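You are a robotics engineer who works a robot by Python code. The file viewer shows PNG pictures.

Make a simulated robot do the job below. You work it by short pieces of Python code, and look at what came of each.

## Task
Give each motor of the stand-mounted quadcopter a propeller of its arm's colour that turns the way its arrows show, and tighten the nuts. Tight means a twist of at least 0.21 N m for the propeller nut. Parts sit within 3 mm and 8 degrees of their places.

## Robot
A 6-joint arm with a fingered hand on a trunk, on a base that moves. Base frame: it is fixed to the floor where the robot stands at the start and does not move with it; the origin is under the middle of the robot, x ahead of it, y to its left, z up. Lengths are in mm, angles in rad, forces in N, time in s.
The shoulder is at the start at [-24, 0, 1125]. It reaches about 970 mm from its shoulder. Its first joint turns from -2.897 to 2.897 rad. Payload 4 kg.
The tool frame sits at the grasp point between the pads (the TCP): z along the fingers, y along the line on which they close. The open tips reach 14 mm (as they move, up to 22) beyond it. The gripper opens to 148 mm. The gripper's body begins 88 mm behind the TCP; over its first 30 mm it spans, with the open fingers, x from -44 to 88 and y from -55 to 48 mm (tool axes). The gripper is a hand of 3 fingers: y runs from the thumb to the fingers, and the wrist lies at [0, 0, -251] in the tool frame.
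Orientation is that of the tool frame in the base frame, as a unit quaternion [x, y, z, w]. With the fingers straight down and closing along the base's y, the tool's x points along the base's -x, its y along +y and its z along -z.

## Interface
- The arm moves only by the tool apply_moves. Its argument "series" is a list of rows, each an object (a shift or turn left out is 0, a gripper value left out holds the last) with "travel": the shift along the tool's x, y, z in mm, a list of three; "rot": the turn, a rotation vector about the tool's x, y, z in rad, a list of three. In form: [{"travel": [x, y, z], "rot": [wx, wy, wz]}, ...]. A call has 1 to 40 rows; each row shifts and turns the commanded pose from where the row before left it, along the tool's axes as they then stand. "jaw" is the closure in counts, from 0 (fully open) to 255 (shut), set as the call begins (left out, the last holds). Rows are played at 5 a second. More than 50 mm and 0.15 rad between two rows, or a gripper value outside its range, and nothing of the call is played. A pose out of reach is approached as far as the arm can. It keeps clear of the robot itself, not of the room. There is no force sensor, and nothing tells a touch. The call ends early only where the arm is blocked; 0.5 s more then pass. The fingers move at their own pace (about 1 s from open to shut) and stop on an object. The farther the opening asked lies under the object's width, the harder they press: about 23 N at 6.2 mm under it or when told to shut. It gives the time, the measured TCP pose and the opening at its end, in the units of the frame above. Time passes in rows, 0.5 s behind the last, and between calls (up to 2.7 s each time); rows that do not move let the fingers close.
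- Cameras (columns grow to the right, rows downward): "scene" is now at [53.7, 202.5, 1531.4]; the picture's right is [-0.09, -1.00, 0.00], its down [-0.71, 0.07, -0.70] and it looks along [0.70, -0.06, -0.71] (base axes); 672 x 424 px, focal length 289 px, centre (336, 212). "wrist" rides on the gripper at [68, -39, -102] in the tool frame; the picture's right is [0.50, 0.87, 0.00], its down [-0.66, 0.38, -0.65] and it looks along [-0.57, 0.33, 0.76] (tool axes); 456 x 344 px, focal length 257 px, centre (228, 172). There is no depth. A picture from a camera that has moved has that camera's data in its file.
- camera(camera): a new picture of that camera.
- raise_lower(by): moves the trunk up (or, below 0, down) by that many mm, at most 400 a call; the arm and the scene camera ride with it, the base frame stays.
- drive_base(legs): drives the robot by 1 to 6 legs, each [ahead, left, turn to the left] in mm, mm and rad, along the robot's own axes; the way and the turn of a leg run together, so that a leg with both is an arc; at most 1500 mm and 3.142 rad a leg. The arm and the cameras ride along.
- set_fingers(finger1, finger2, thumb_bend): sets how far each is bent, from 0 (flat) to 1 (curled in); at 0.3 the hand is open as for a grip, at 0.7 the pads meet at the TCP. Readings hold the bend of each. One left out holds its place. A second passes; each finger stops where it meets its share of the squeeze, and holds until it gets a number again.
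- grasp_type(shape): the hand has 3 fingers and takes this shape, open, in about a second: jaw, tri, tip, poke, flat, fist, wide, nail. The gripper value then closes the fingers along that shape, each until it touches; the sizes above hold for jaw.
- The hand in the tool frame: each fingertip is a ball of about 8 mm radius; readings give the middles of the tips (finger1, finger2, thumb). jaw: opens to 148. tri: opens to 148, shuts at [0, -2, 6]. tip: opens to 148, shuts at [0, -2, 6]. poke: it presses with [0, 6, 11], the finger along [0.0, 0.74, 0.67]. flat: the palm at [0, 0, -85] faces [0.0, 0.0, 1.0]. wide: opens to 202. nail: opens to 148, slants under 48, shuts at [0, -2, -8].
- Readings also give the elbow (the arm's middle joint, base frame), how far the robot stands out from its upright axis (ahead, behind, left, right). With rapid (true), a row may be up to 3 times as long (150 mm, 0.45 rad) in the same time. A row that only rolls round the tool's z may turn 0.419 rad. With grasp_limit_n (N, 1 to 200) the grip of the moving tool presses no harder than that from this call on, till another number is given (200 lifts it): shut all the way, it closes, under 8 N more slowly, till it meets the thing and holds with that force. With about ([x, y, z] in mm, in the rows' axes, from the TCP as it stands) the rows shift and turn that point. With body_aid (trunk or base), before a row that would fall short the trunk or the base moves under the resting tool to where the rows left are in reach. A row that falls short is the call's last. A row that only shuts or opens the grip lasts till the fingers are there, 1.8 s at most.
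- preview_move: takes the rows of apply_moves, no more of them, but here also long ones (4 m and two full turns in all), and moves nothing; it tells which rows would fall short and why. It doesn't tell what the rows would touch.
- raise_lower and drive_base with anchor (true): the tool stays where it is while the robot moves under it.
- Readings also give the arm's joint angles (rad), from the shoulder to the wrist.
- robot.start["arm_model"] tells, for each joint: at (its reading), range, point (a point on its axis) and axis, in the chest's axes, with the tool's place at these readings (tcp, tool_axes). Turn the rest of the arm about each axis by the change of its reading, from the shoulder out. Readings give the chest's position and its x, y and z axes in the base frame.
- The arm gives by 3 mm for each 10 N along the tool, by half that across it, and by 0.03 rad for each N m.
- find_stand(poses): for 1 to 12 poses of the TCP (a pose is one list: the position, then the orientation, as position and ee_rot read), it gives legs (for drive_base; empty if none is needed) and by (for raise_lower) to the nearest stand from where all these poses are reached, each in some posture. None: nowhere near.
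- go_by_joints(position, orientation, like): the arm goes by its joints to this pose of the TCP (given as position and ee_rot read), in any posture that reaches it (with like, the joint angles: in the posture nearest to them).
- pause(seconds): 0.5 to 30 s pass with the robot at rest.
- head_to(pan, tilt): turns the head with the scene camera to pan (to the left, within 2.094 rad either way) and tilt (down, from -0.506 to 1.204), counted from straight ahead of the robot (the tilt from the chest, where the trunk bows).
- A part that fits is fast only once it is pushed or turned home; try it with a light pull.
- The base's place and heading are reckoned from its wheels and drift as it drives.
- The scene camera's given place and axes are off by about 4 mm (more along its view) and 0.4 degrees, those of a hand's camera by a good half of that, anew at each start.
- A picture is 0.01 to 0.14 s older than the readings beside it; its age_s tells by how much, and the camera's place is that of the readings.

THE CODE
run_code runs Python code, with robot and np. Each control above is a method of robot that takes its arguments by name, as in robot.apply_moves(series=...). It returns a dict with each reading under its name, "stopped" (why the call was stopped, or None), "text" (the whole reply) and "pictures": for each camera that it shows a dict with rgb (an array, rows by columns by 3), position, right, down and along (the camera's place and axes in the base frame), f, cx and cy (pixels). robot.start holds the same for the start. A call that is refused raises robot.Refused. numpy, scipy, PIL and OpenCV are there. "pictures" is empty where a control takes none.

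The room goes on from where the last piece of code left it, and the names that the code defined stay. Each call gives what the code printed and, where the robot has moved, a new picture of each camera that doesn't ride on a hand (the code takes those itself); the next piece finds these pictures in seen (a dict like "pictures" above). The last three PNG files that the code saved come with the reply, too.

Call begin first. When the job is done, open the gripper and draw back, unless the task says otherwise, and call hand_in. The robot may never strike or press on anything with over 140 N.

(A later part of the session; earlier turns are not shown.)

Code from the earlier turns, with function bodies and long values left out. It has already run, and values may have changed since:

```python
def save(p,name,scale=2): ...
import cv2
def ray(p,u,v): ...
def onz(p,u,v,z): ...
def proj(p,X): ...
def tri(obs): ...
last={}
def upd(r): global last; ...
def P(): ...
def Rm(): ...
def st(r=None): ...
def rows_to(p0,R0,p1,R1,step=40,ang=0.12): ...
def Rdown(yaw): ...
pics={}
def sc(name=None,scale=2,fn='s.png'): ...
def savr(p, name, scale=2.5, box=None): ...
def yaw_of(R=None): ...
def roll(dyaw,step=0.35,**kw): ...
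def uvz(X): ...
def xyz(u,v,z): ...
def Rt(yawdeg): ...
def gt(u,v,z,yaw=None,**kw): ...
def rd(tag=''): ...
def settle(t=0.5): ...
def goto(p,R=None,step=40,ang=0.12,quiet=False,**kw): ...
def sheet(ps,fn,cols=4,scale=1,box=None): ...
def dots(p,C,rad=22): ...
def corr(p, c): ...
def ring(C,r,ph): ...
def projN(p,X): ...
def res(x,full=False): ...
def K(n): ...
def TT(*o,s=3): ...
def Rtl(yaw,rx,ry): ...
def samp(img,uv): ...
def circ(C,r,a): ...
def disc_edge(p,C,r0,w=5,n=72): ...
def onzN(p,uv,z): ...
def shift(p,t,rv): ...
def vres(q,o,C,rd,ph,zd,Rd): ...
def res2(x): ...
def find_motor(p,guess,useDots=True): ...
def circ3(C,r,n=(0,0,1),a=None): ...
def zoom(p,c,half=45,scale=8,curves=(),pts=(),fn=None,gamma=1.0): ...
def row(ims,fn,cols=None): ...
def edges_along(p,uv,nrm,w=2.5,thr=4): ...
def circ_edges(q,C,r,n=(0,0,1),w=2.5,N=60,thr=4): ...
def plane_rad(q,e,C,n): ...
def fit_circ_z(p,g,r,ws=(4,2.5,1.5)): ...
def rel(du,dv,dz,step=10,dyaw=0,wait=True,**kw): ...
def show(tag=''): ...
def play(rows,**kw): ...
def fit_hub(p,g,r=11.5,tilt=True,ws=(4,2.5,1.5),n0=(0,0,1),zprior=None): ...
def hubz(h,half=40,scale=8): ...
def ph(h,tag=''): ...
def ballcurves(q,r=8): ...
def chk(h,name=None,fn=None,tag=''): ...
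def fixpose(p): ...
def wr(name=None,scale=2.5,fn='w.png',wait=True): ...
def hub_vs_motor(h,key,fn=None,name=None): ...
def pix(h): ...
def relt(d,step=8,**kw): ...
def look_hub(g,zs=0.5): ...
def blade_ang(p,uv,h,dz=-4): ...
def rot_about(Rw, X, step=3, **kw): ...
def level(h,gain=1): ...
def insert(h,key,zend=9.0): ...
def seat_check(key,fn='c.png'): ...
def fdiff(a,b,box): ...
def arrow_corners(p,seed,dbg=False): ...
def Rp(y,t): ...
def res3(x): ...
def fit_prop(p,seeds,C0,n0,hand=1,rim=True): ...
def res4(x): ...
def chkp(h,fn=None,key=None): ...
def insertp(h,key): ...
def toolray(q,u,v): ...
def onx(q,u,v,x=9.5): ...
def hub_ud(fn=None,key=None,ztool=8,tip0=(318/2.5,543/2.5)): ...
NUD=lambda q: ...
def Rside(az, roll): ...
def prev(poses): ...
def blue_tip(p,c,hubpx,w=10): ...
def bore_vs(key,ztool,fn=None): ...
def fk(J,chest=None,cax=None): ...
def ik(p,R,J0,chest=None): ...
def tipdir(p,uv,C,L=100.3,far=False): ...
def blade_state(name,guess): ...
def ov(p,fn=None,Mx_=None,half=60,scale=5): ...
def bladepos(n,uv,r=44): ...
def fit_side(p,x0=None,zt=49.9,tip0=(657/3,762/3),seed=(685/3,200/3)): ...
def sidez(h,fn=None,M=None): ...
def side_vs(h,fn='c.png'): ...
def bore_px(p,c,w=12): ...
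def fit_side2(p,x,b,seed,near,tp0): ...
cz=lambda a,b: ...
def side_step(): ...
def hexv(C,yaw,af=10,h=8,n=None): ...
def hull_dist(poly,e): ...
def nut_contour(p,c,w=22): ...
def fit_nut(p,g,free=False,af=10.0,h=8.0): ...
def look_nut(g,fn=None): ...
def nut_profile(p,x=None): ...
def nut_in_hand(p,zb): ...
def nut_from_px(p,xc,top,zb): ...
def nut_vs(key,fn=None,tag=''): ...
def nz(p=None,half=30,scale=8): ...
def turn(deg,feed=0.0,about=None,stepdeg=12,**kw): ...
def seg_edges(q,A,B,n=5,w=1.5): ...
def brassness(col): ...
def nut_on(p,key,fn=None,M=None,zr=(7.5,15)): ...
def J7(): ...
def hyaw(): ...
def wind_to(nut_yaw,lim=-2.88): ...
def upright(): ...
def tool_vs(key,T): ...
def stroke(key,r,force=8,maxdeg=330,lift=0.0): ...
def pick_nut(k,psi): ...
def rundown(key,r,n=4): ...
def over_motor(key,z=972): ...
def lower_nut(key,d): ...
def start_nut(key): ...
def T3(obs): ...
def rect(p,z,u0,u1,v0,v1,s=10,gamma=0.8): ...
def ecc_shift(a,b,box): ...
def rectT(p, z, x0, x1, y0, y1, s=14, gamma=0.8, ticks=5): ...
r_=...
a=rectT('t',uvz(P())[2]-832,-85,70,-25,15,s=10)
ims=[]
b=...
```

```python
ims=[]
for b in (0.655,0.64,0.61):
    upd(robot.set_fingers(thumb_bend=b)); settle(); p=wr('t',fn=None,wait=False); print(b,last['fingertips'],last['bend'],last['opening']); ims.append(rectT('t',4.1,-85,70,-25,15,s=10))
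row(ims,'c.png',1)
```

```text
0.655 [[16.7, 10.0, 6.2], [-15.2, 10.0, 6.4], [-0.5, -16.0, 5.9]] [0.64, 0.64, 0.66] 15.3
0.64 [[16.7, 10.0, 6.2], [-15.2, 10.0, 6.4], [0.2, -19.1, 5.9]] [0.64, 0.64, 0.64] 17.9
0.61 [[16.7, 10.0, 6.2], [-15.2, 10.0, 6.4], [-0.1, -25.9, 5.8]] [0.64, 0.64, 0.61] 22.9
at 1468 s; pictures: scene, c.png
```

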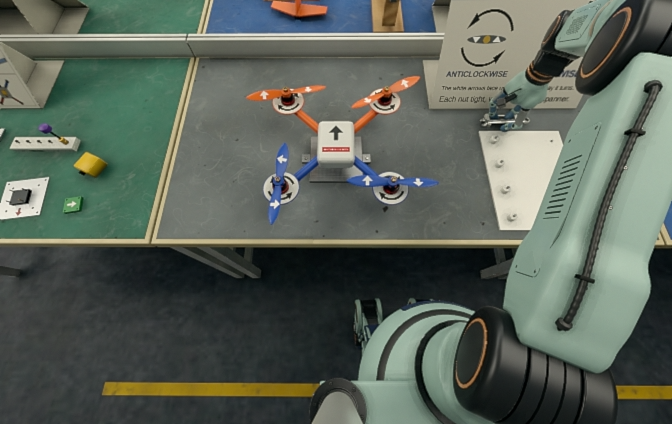

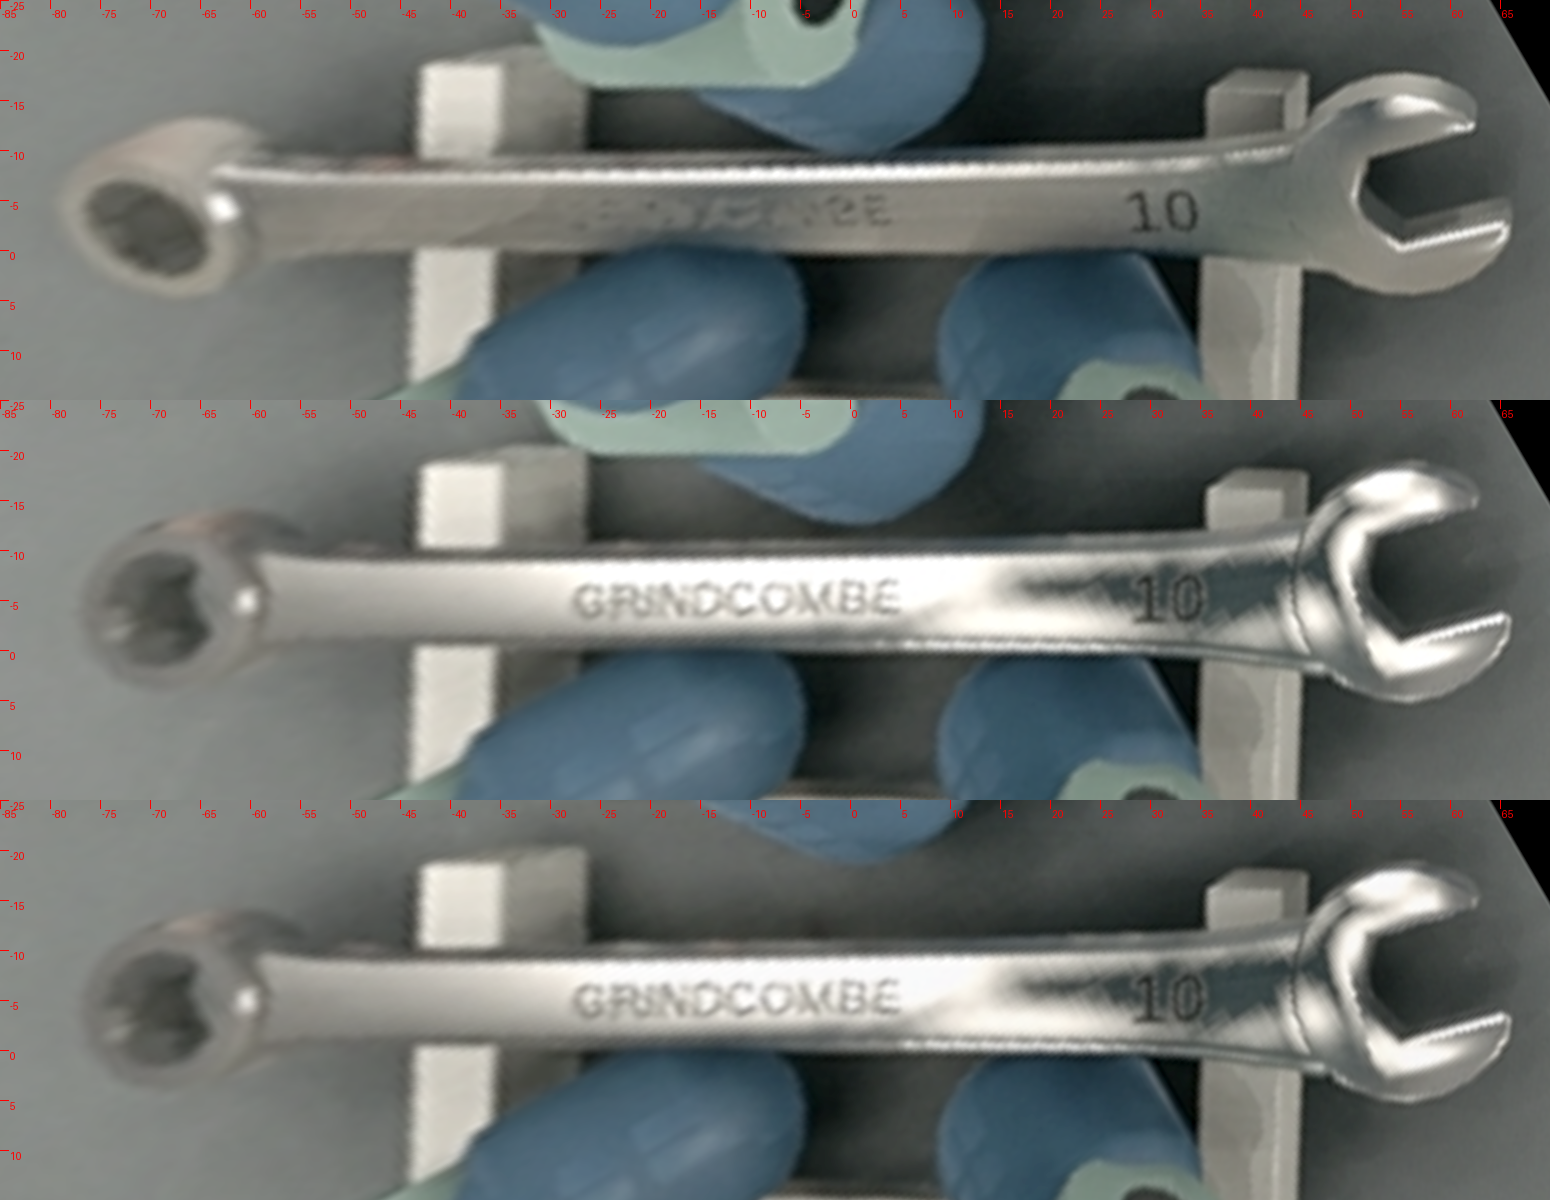

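```python
rel(0,0,35,step=8); rel(-25,0,45,step=15); upd(robot.grasp_type(shape='nail')); play([{}]*5,jaw=207,grasp_limit_n=5); settle()
p0=uvz(P()); rel(895.5-p0[0],-223-p0[1],842-p0[2],step=8); upright(); p=wr('t',fn=None,wait=False); show(); a=rectT('t',uvz(P())[2]-832,-85,70,-25,15,s=10)
p0=uvz(P()); rel(0,0,827.3-p0[2],step=3); p=wr('n0',fn=None,wait=False); show(); b=rectT('n0',uvz(P())[2]-832,-85,70,-25,15,s=10)
row([a,b],'c.png',1)
```

```text
TCP [ 894.99 -222.46  842.2 ] yaw -89.0 tilt uv [-0.09 -0.07] open 28.6 tips [[18.8, 11.2, -8.4], [-18.7, 10.4, -8.1], [-0.3, -21.7, -8.2]] t 1479.3
 TCP [ 894.67 -222.48  826.8 ] yaw -89.0 tilt uv [-0.09 -0.07] open 28.6 tips [[18.8, 11.2, -8.4], [-18.7, 10.4, -8.1], [-0.3, -21.7, -8.2]] t 1481.1
at 1481 s; pictures: scene, c.png
```

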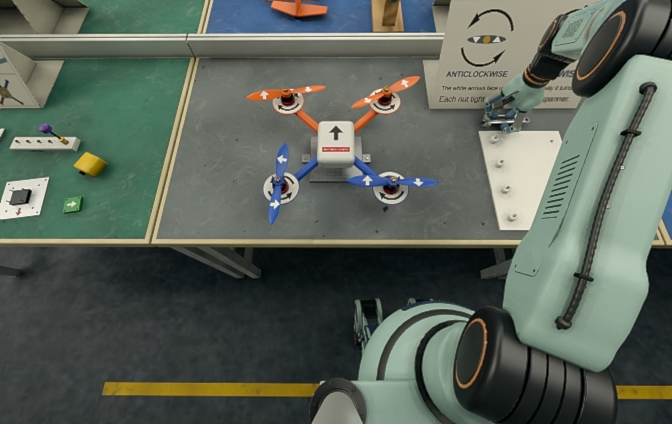

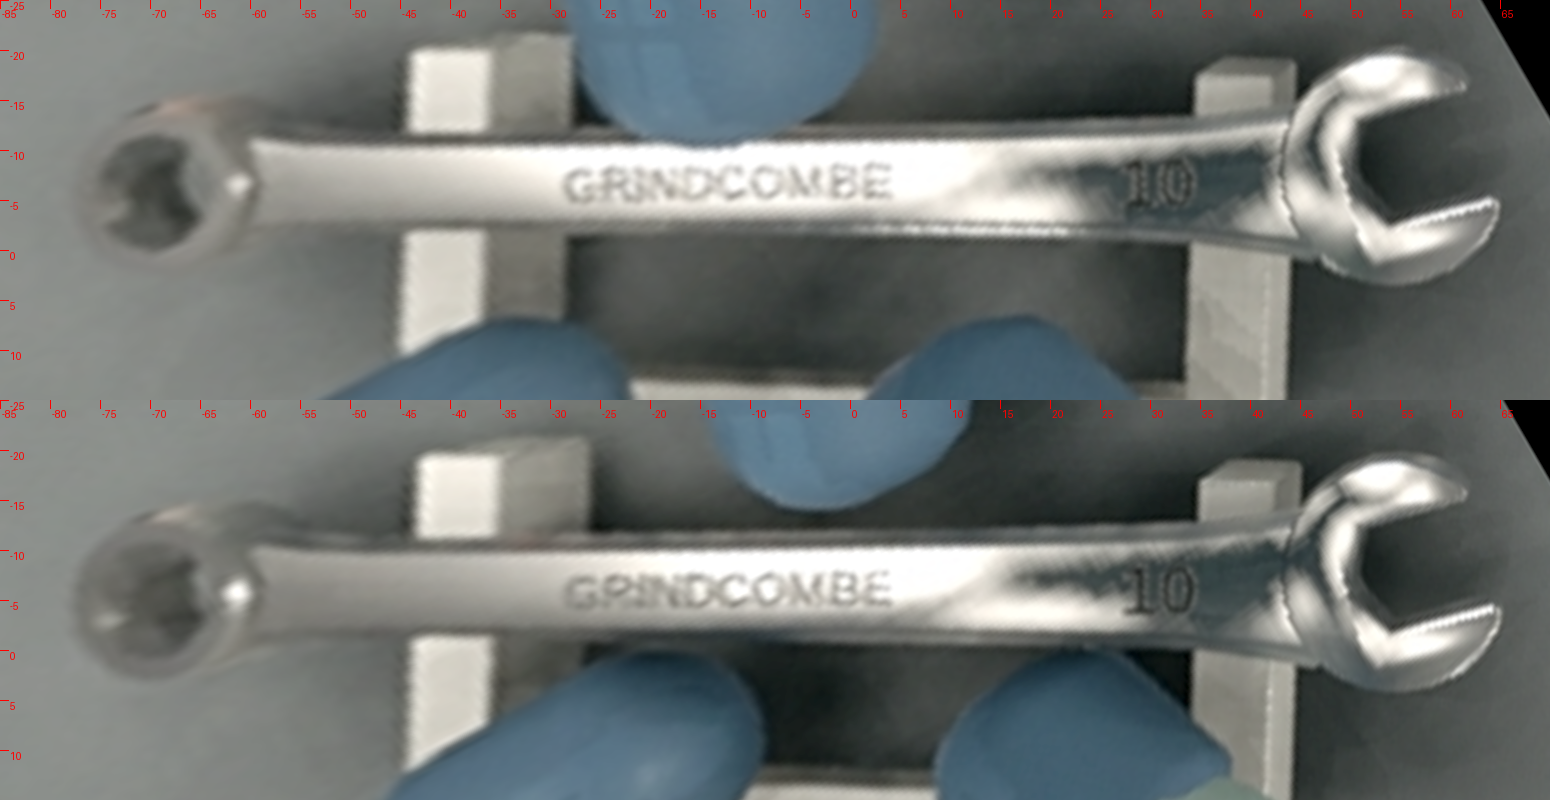

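```python
play([{}]*6,jaw=255,grasp_limit_n=5); settle(); wr('n1',fn=None,wait=False); show()
rel(0,0,4.5,step=2); wr('n2'); show()
row([rectT(n,-5.2,-85,70,-25,15,s=10) for n in ('n0','n1','n2')],'c.png',1)
```

```text
TCP [ 895.09 -224.04  828.5 ] yaw -89.0 tilt uv [-0.25 -0.05] open 7.6 tips [[6.1, 4.2, -7.6], [-5.6, 4.4, -9.6], [0.0, -15.5, -9.0]] t 1483.5
 TCP [ 894.71 -221.97  832.4 ] yaw -89.0 tilt uv [-0.09 -0.07] open 7.0 tips [[6.1, 4.2, -7.6], [-5.6, 4.4, -9.6], [0.7, -15.5, -7.5]] t 1485.4
at 1485 s; pictures: scene, w.png, c.png
```

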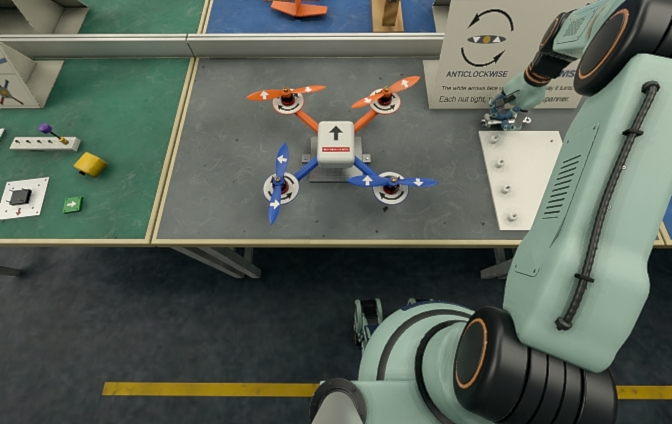

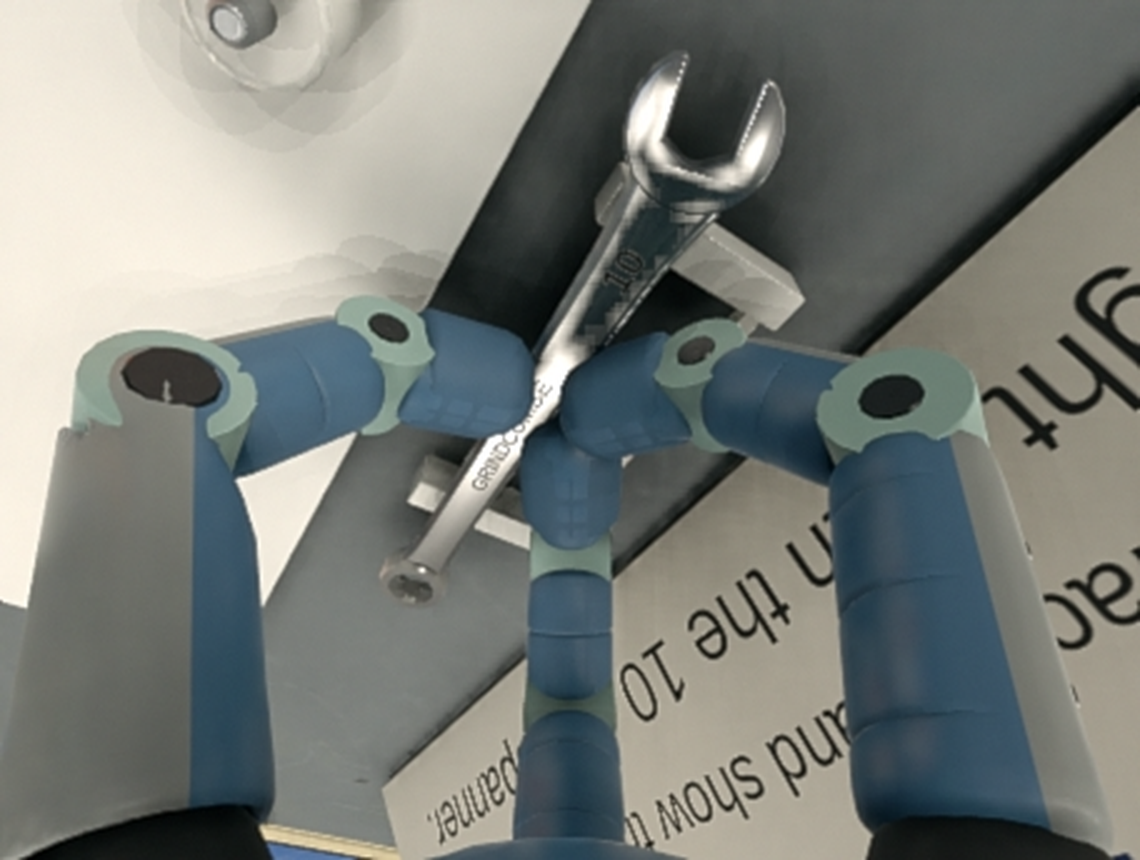

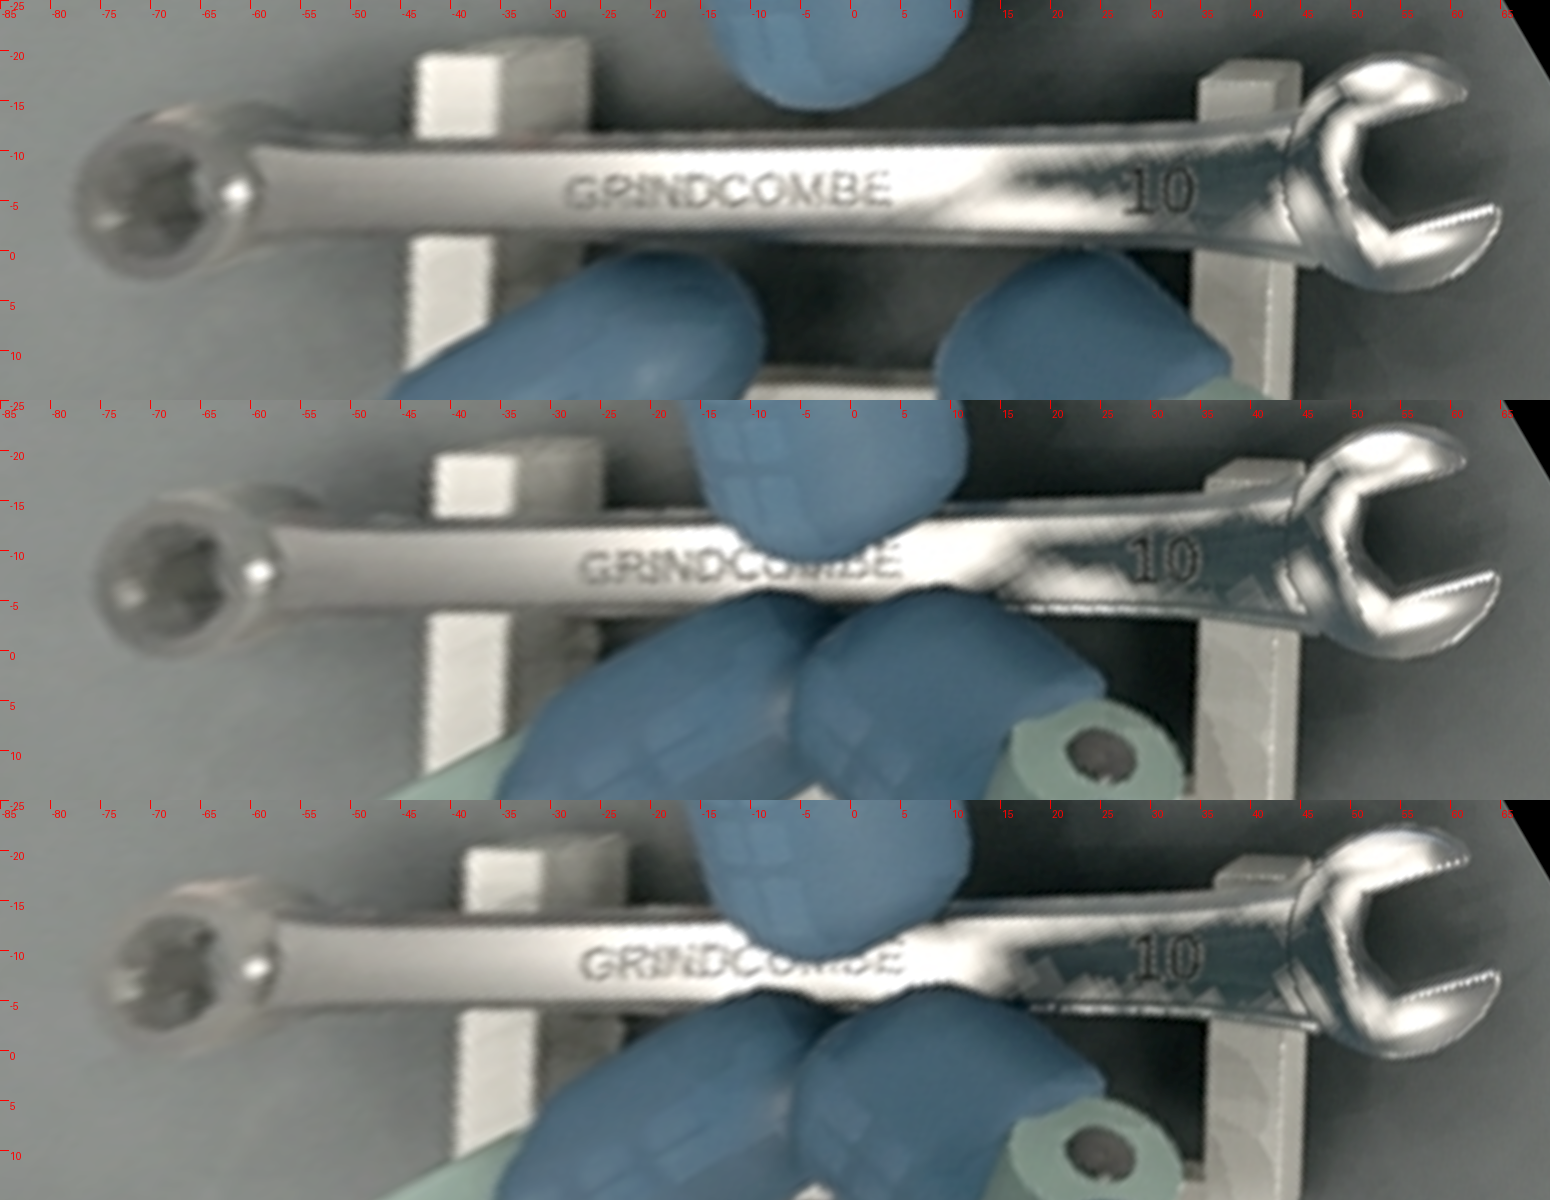

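```python
rel(0,0,40,step=8); p0=uvz(P()); rel(800-p0[0],-280-p0[1],0,step=10,dyaw=40); p0=uvz(P()); rel(637-p0[0],-321-p0[1],0,step=12,dyaw=-2.2-hyaw())
p0=uvz(P()); rel(0,0,838-p0[2],step=6); upright(); p0=uvz(P()); rel(637-p0[0],-322-p0[1],828.3-p0[2],step=3); p=wr('pin1'); show()
row([rectT(n,-3.6,-85,70,-28,12,s=10) for n in ('n2','pin1')],'c.png',1)
```

```text
TCP [ 636.65 -321.48  828.6 ] yaw -2.2 tilt uv [-0.34  0.05] open 6.5 tips [[5.3, 2.9, -9.1], [-5.6, 4.4, -9.6], [0.7, -15.5, -7.5]] t 1498.5
at 1498 s; pictures: scene, w.png, c.png
```

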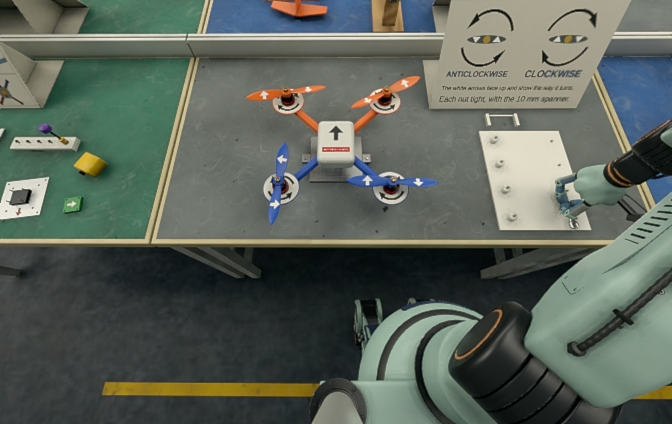

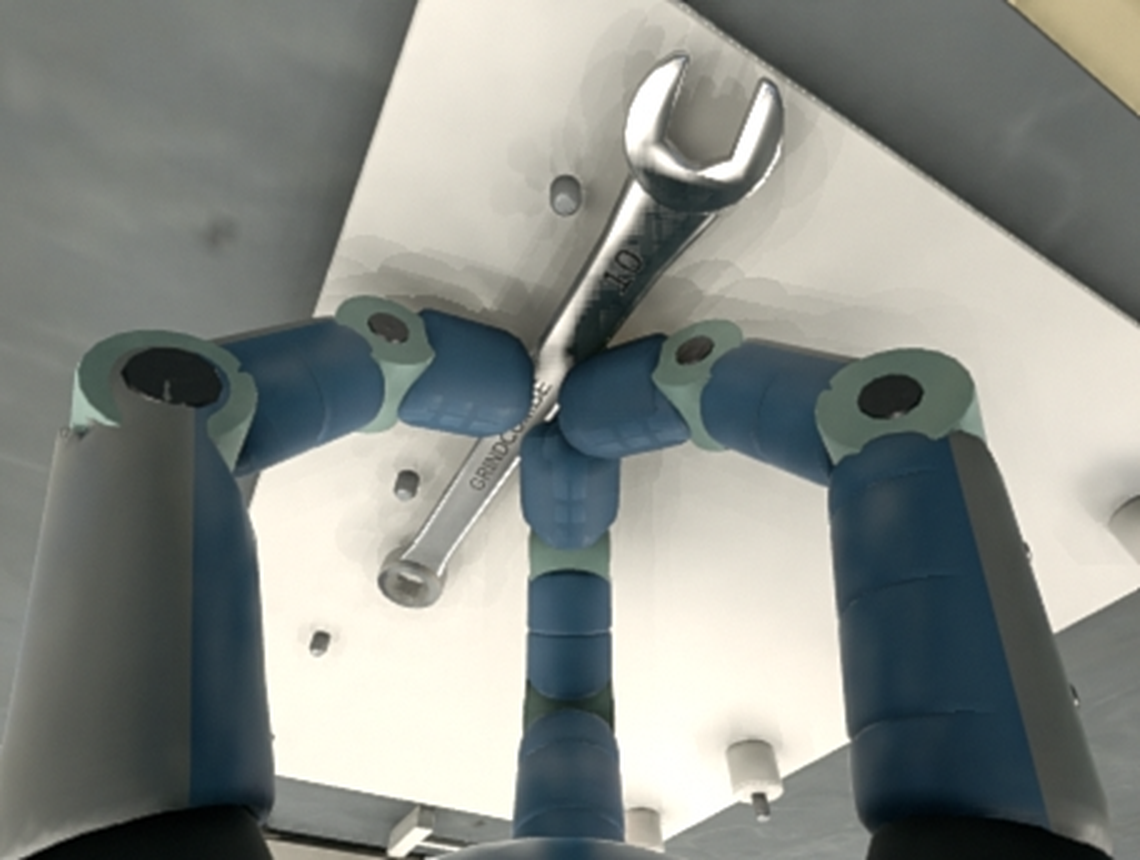

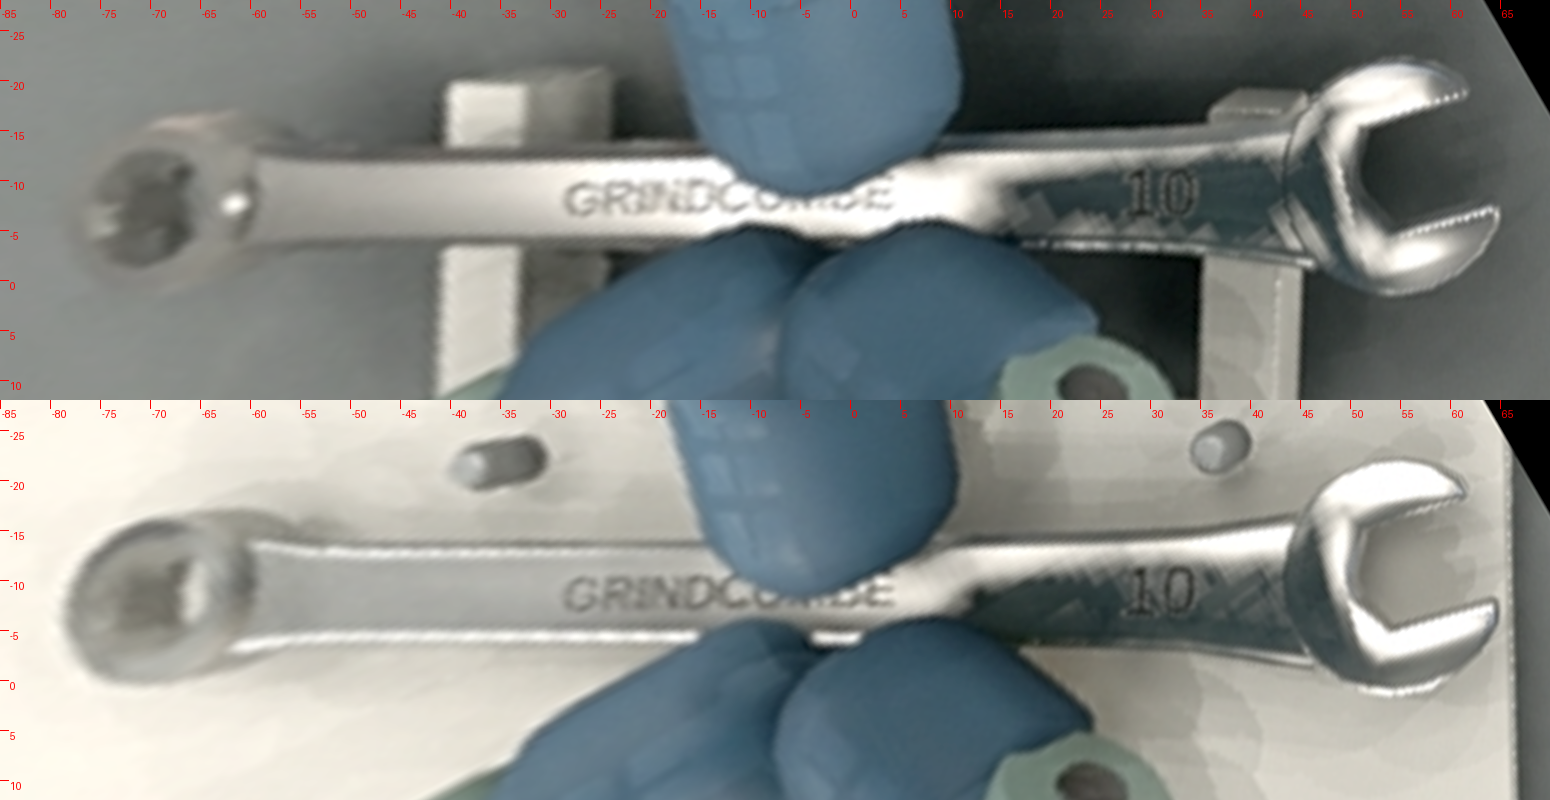

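```python
def rT(p,z,x0,x1,y0,y1,s=5):
    return cv2.cvtColor(np.array(rectT(p,z,x0,x1,y0,y1,s=s,gamma=0.7,ticks=0)),cv2.COLOR_RGB2GRAY).astype(np.float32)
def trk(ref,p,box,z=-3.6,m=12,s=5,hp=False,guess=(0,0)):
    x0,x1,y0,y1=box; A=rT(ref,z,x0,x1,y0,y1,s); B=rT(p,z,x0-m+guess[0],x1+m+guess[0],y0-m+guess[1],y1+m+guess[1],s)
    if hp: A=A-cv2.GaussianBlur(A,(0,0),5); B=B-cv2.GaussianBlur(B,(0,0),5)
    c=cv2.matchTemplate(B,A,cv2.TM_CCOEFF_NORMED); j,i=np.unravel_index(np.argmax(c),c.shape)
    j=min(max(j,1),c.shape[0]-2); i=min(max(i,1),c.shape[1]-2)
    dx=0.5*(c[j,i-1]-c[j,i+1])/(c[j,i-1]-2*c[j,i]+c[j,i+1]); dy=0.5*(c[j-1,i]-c[j+1,i])/(c[j-1,i]-2*c[j,i]+c[j+1,i])
    return np.array([(i+dx)/s-m+guess[0],(j+dy)/s-m+guess[1],c[j,i]])
ref=pics['pin1']; cmd=0; LOG=[]; ims=[]
def pstep(dy):
    global cmd
    play([{'travel':[0,float(dy),0]}]); settle(); cmd+=dy; p=wr('t',fn=None,wait=False)
    pin=trk(ref,p,(33,41,-27,-21.5),m=4,guess=(0,min(-cmd,5.5))); ten=trk(ref,p,(26,36,-12.5,-5),m=4,hp=True); tx=trk(ref,p,(-30,-16,-11.5,-5.5),m=3,hp=True)
    LOG.append((cmd,pin,ten,tx,p)); print('cmd %.1f'%-cmd,'pin',pin,'lag %.2f'%(-cmd-pin[1]),'| ten',ten,'txt',tx,last['opening'],last['fingertips']); return ten,tx
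for i in range(4): pstep(-1.0)
for i in range(6):
    ten,tx=pstep(-0.6)
    if abs(ten[1])>1.6 or ten[2]<0.4: break
row([rectT(LOG[k][4],-3.6,-85,70,-28,12,s=10) for k in (3,-3,-1)],'c.png',1)
```

```text
cmd 1.0 pin [0.91 0.96 0.98] lag 0.04 | ten [-0.   -0.08  0.91] txt [ 0.   -0.04  0.96] 6.5 [[5.3, 2.9, -9.1], [-5.6, 4.4, -9.6], [0.7, -15.5, -7.5]]
cmd 2.0 pin [-0.06  1.95  0.97] lag 0.05 | ten [-0.   -0.08  0.91] txt [-0.   -0.03  0.96] 6.5 [[5.3, 2.9, -9.1], [-5.6, 4.4, -9.6], [0.7, -15.5, -7.5]]
cmd 3.0 pin [-0.04  2.97  0.98] lag 0.03 | ten [-0.   -0.08  0.91] txt [ 0.   -0.05  0.93] 6.5 [[5.3, 2.9, -9.1], [-5.6, 4.4, -9.6], [0.7, -15.5, -7.5]]
cmd 4.0 pin [-0.03  3.87  0.97] lag 0.13 | ten [ 0.   -0.07  0.91] txt [ 0.   -0.02  0.96] 6.5 [[5.3, 2.9, -9.1], [-5.6, 4.4, -9.6], [0.7, -15.5, -7.5]]
cmd 4.6 pin [-0.03  3.88  0.97] lag 0.72 | ten [ 0.   -0.07  0.91] txt [-0.   -0.03  0.94] 6.5 [[5.3, 2.9, -9.1], [-5.6, 4.4, -9.6], [0.7, -15.5, -7.5]]
cmd 5.2 pin [0.1  4.27 0.96] lag 0.93 | ten [0.08 0.3  0.75] txt [-0.05  0.31  0.8 ] 6.4 [[6.3, 4.0, -8.0], [-5.6, 4.4, -9.6], [0.7, -15.5, -7.5]]
cmd 5.8 pin [0.1  4.34 0.97] lag 1.46 | ten [0.09 0.38 0.74] txt [-0.05  0.38  0.81] 6.4 [[6.3, 4.0, -8.0], [-5.6, 4.4, -9.6], [0.7, -15.5, -7.5]]
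cmd 6.4 pin [0.08 4.82 0.96] lag 1.58 | ten [0.16 0.83 0.76] txt [-0.32  0.79  0.88] 6.3 [[6.3, 4.0, -8.0], [-5.6, 4.4, -9.6], [0.7, -15.5, -7.5]]
cmd 7.0 pin [0.09 4.82 0.96] lag 2.18 | ten [0.16 0.83 0.77] txt [-0.31  0.78  0.86] 6.3 [[6.3, 4.0, -8.0], [-5.6, 4.4, -9.6], [0.7, -15.5, -7.5]]
cmd 7.6 pin [0.09 5.05 0.96] lag 2.55 | ten [0.16 1.11 0.74] txt [-0.34  0.96  0.81] 6.3 [[6.3, 4.0, -8.0], [-6.2, 4.8, -8.5], [0.7, -15.5, -7.5]]
at 1508 s; pictures: scene, c.png
```

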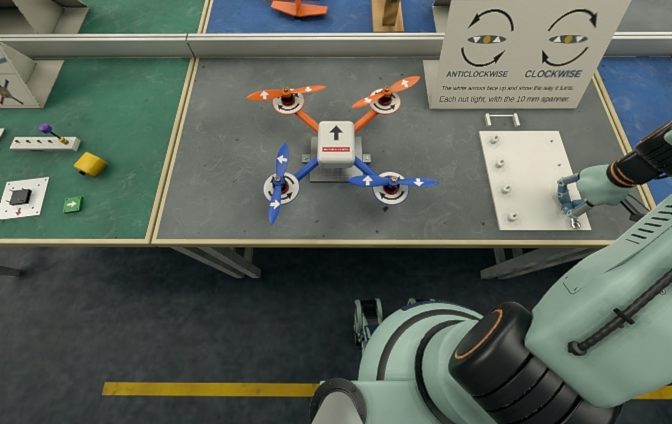

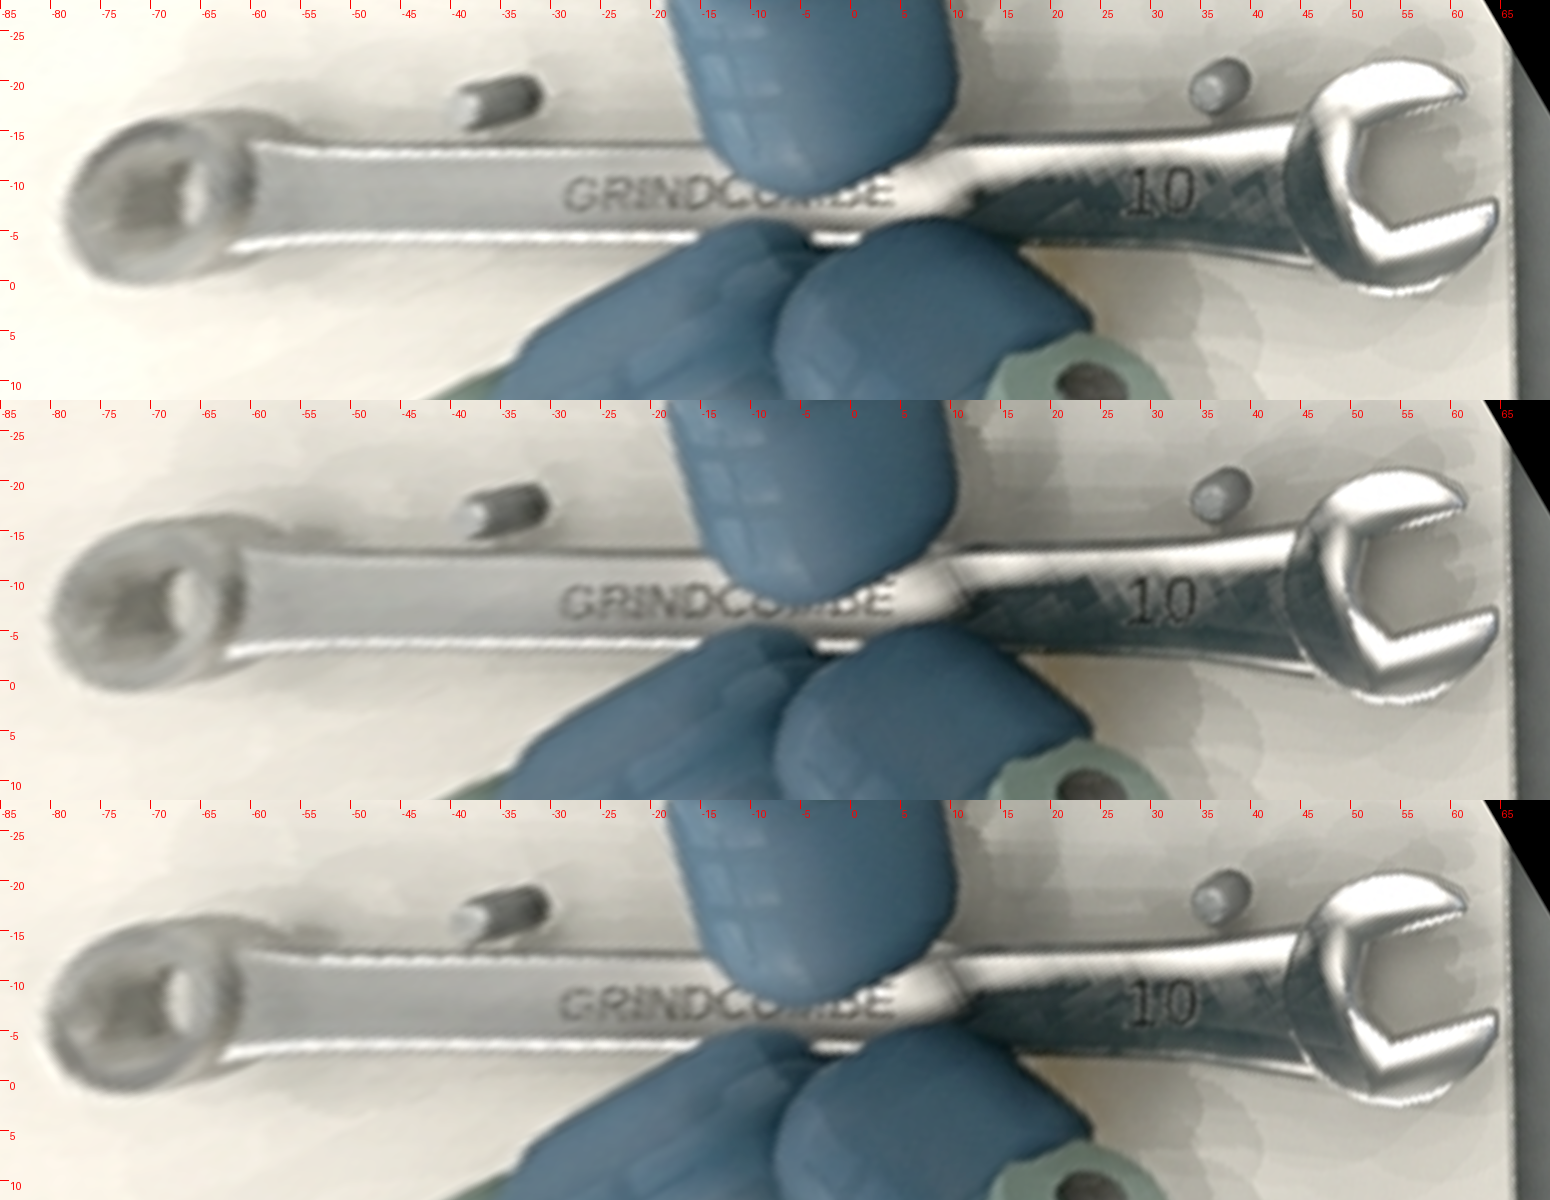

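```python
for i in range(7): pstep(0.8)
rel(0,0,10,step=4); p=wr('pin2')
row([rectT(n,-3.6,-85,70,-28,12,s=10) for n in ('n0','n2','pin1','pin2')],'c.png',1)
```

```text
cmd 6.8 pin [0.09 5.05 0.96] lag 1.75 | ten [0.16 1.12 0.74] txt [-0.35  0.96  0.81] 6.3 [[6.3, 4.0, -8.0], [-6.2, 4.8, -8.5], [0.7, -15.5, -7.5]]
cmd 6.0 pin [0.1  4.95 0.96] lag 1.05 | ten [0.17 1.04 0.77] txt [-0.35  0.87  0.84] 6.3 [[6.3, 4.0, -8.0], [-6.2, 4.8, -8.5], [0.7, -15.5, -7.5]]
cmd 5.2 pin [0.49 4.62 0.97] lag 0.58 | ten [0.18 0.66 0.8 ] txt [-0.3   0.66  0.84] 6.4 [[6.3, 4.0, -8.0], [-6.3, 3.6, -9.2], [0.7, -15.5, -7.5]]
cmd 4.4 pin [0.39 4.17 0.97] lag 0.23 | ten [0.15 0.33 0.76] txt [-0.06  0.29  0.79] 6.4 [[6.3, 4.0, -8.0], [-6.3, 3.6, -9.2], [0.7, -15.5, -7.5]]
cmd 3.6 pin [0.31 3.24 0.97] lag 0.36 | ten [0.1  0.44 0.75] txt [-0.04  0.12  0.85] 6.4 [[6.3, 4.0, -8.0], [-6.3, 3.6, -9.2], [0.7, -15.5, -7.5]]
cmd 2.8 pin [0.24 2.3  0.97] lag 0.50 | ten [0.09 0.44 0.75] txt [-0.04  0.12  0.85] 6.4 [[6.3, 4.0, -8.0], [-6.3, 3.6, -9.2], [0.7, -15.5, -7.5]]
cmd 2.0 pin [0.25 2.32 0.97] lag -0.32 | ten [0.09 0.43 0.76] txt [-0.04  0.13  0.86] 6.4 [[6.3, 4.0, -8.0], [-6.3, 3.6, -9.2], [0.7, -15.5, -7.5]]
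at 1516 s; pictures: scene, w.png, c.png
```

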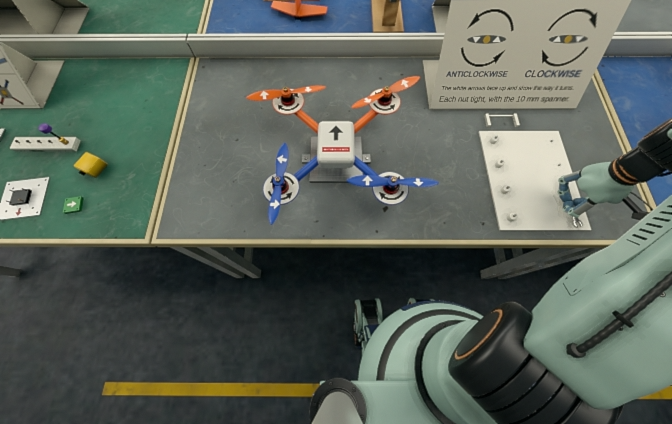

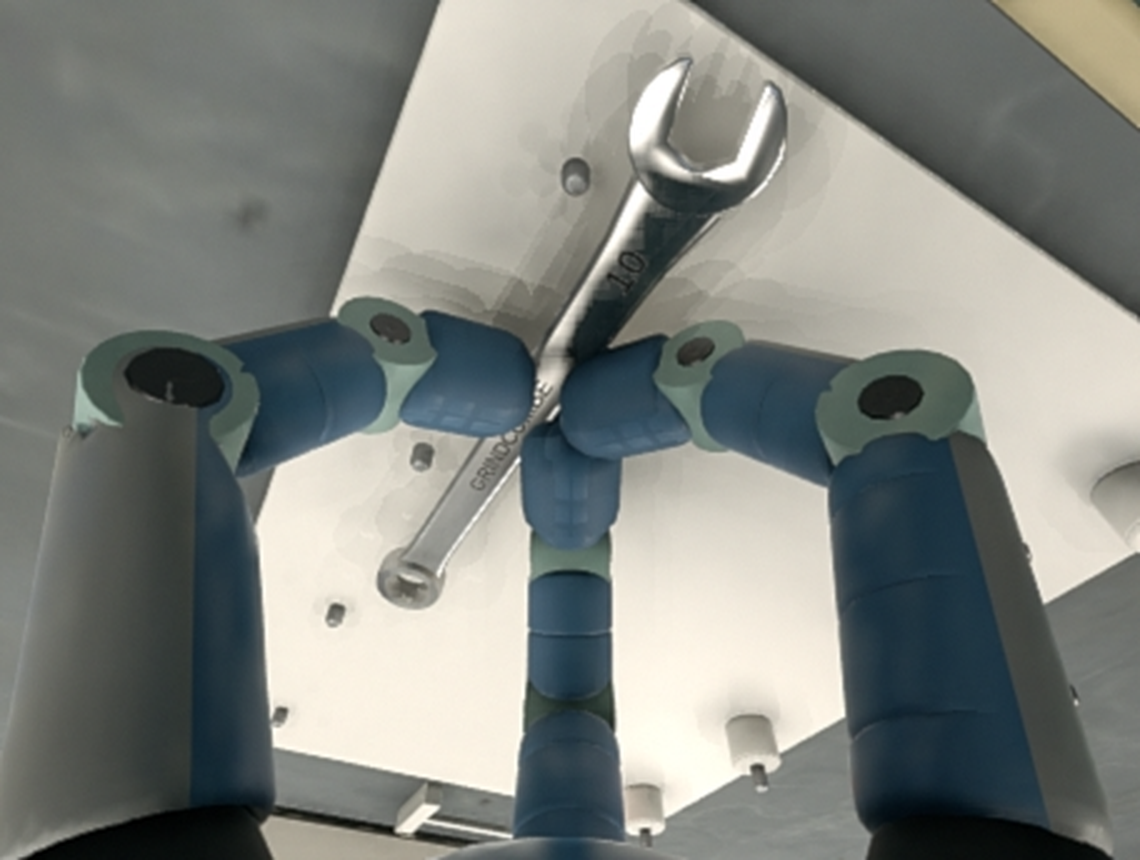

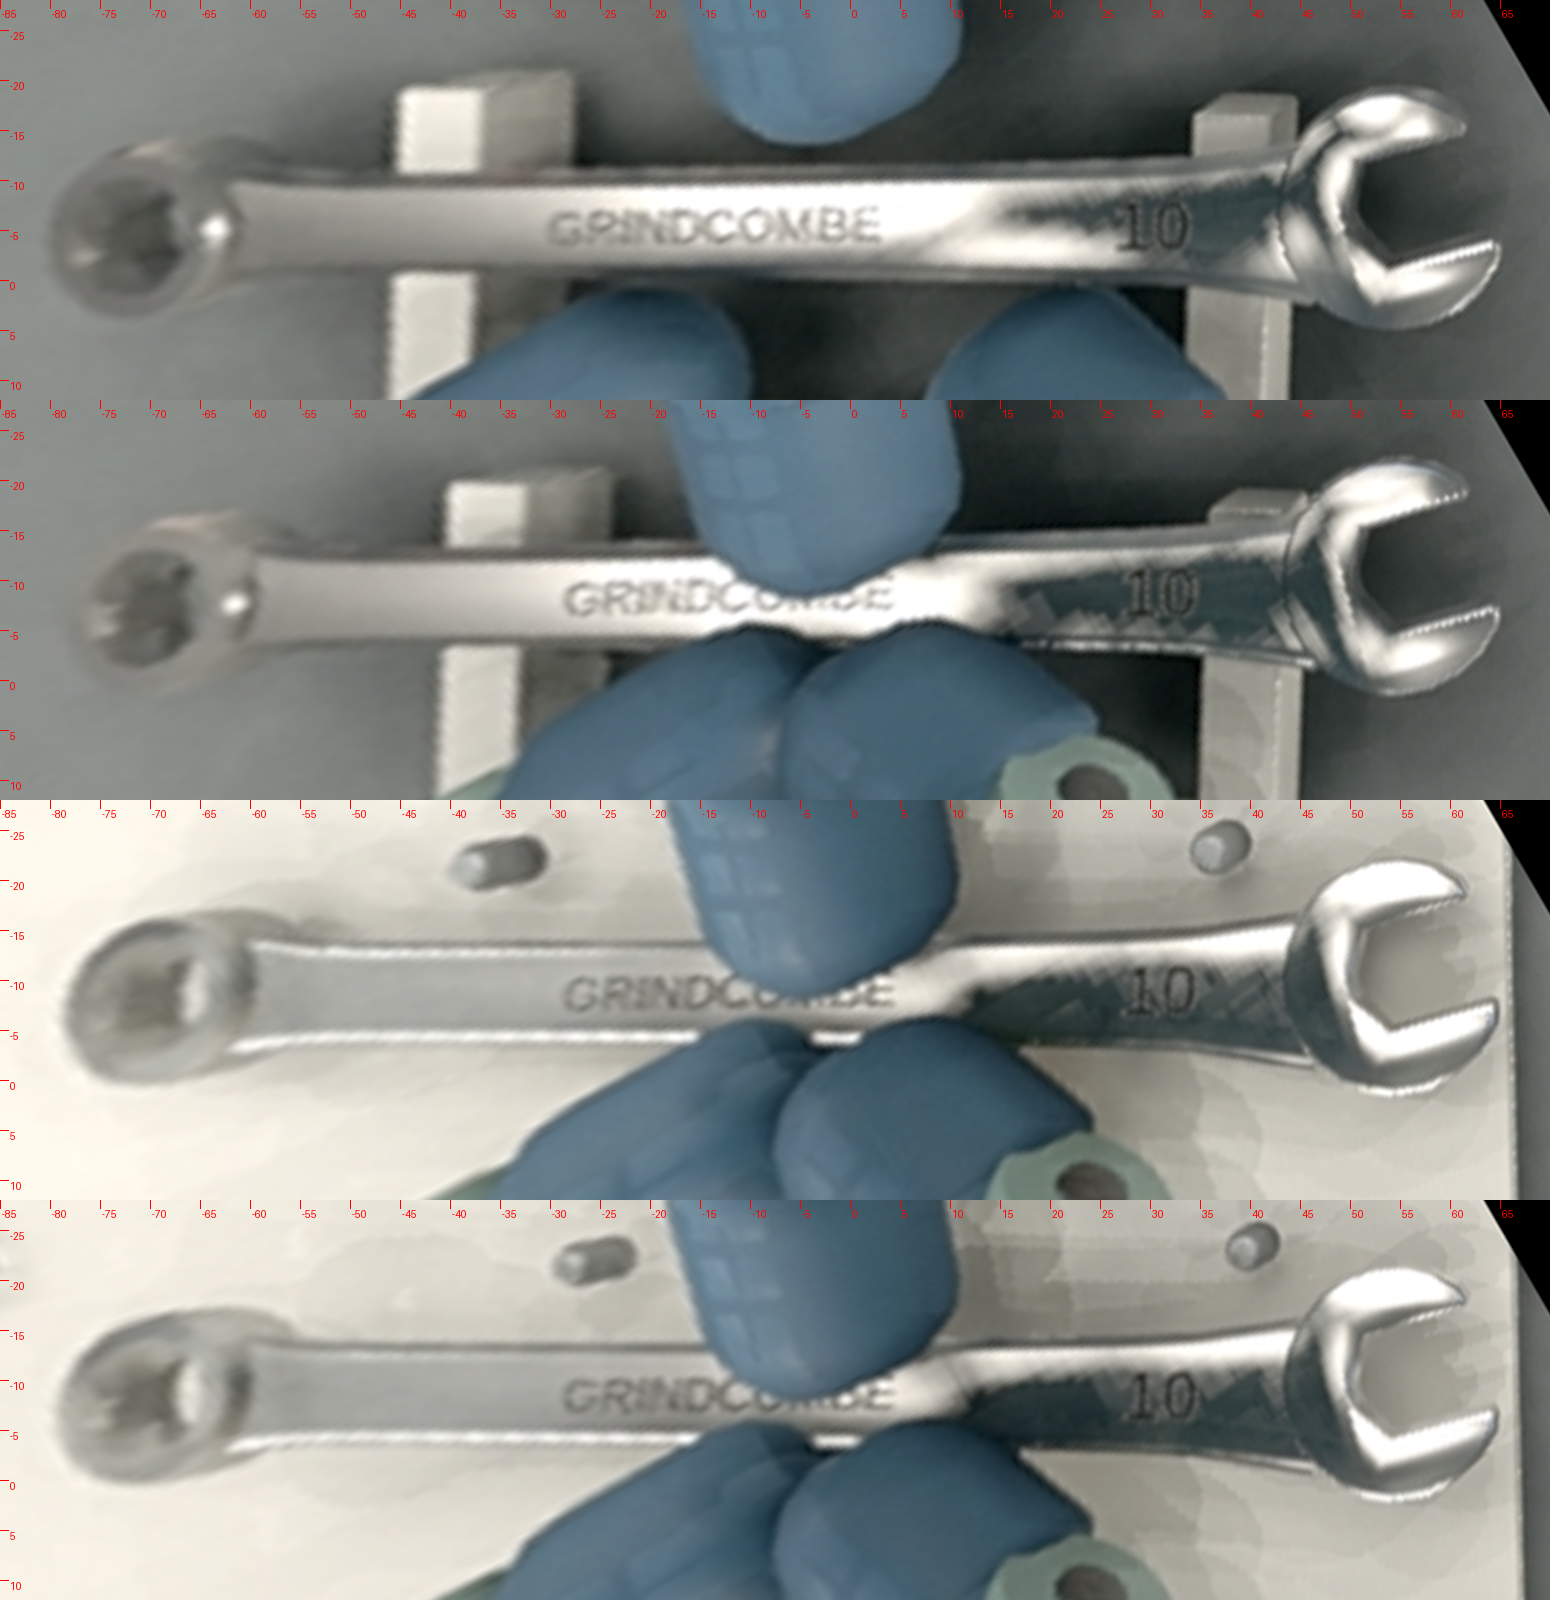

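```python
def hpT(p,z,box,s=6):
    A=rT(p,z,*box,s); A=cv2.GaussianBlur(A,(0,0),1.2); return (A-cv2.GaussianBlur(A,(0,0),7))/ (cv2.GaussianBlur(A,(0,0),7)+10)
REFN=pics['n0']
def sp_patch(p,box,z0=-5.2,z=-3.6,m=5,s=6):
    A=hpT(REFN,z0,(box[0]-m,box[1]+m,box[2]-m,box[3]+m),s)[m*s:-m*s,m*s:-m*s]
    B=hpT(p,z,(box[0]-m,box[1]+m,box[2]-m-2,box[3]+m),s); best=None
    for sh in np.arange(-0.4,0.41,0.02):
        h,w=A.shape; Aw=cv2.warpAffine(A,np.float32([[1,sh,-sh*h/2],[0,1,0]]),(w,h),borderMode=cv2.BORDER_REPLICATE)
        c=cv2.matchTemplate(B,Aw,cv2.TM_CCOEFF_NORMED); j,i=np.unravel_index(np.argmax(c),c.shape)
        if best is None or c[j,i]>best[0]: best=(c[j,i],sh,i/s-m,j/s-m-2)
    return np.round(best,3)
for n in ('sp9','spF22','n1','n2','pin1','pin2'):
    print(n,sp_patch(pics[n],(-29,-16,-8.5,-3)),sp_patch(pics[n],(26.5,35,-9,-2.8)))
row([rectT('pin2',-3.6,38,70,-25,5,s=22),rectT('n0',-5.2,38,70,-22,8,s=22)],'c.png')
```

```text
sp9 [ 0.71  0.4  -3.33  4.83] [ 0.65  0.   -1.17 -2.  ]
spF22 [ 0.77 -0.08 -0.33 -2.  ] [ 0.6   0.   -0.83 -2.67]
n1 [ 0.96  0.04 -0.17 -1.83] [ 0.69 -0.04 -0.17 -2.33]
n2 [ 0.93 -0.06  0.   -2.5 ] [ 0.56  0.4  -4.33 -0.33]
pin1 [ 0.74 -0.1   0.   -3.  ] [ 0.5  -0.08  0.17 -2.83]
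pin2 [ 0.72 -0.1   0.   -2.83] [ 0.46 -0.08  0.17 -2.33]
at 1516 s; pictures: c.png
```

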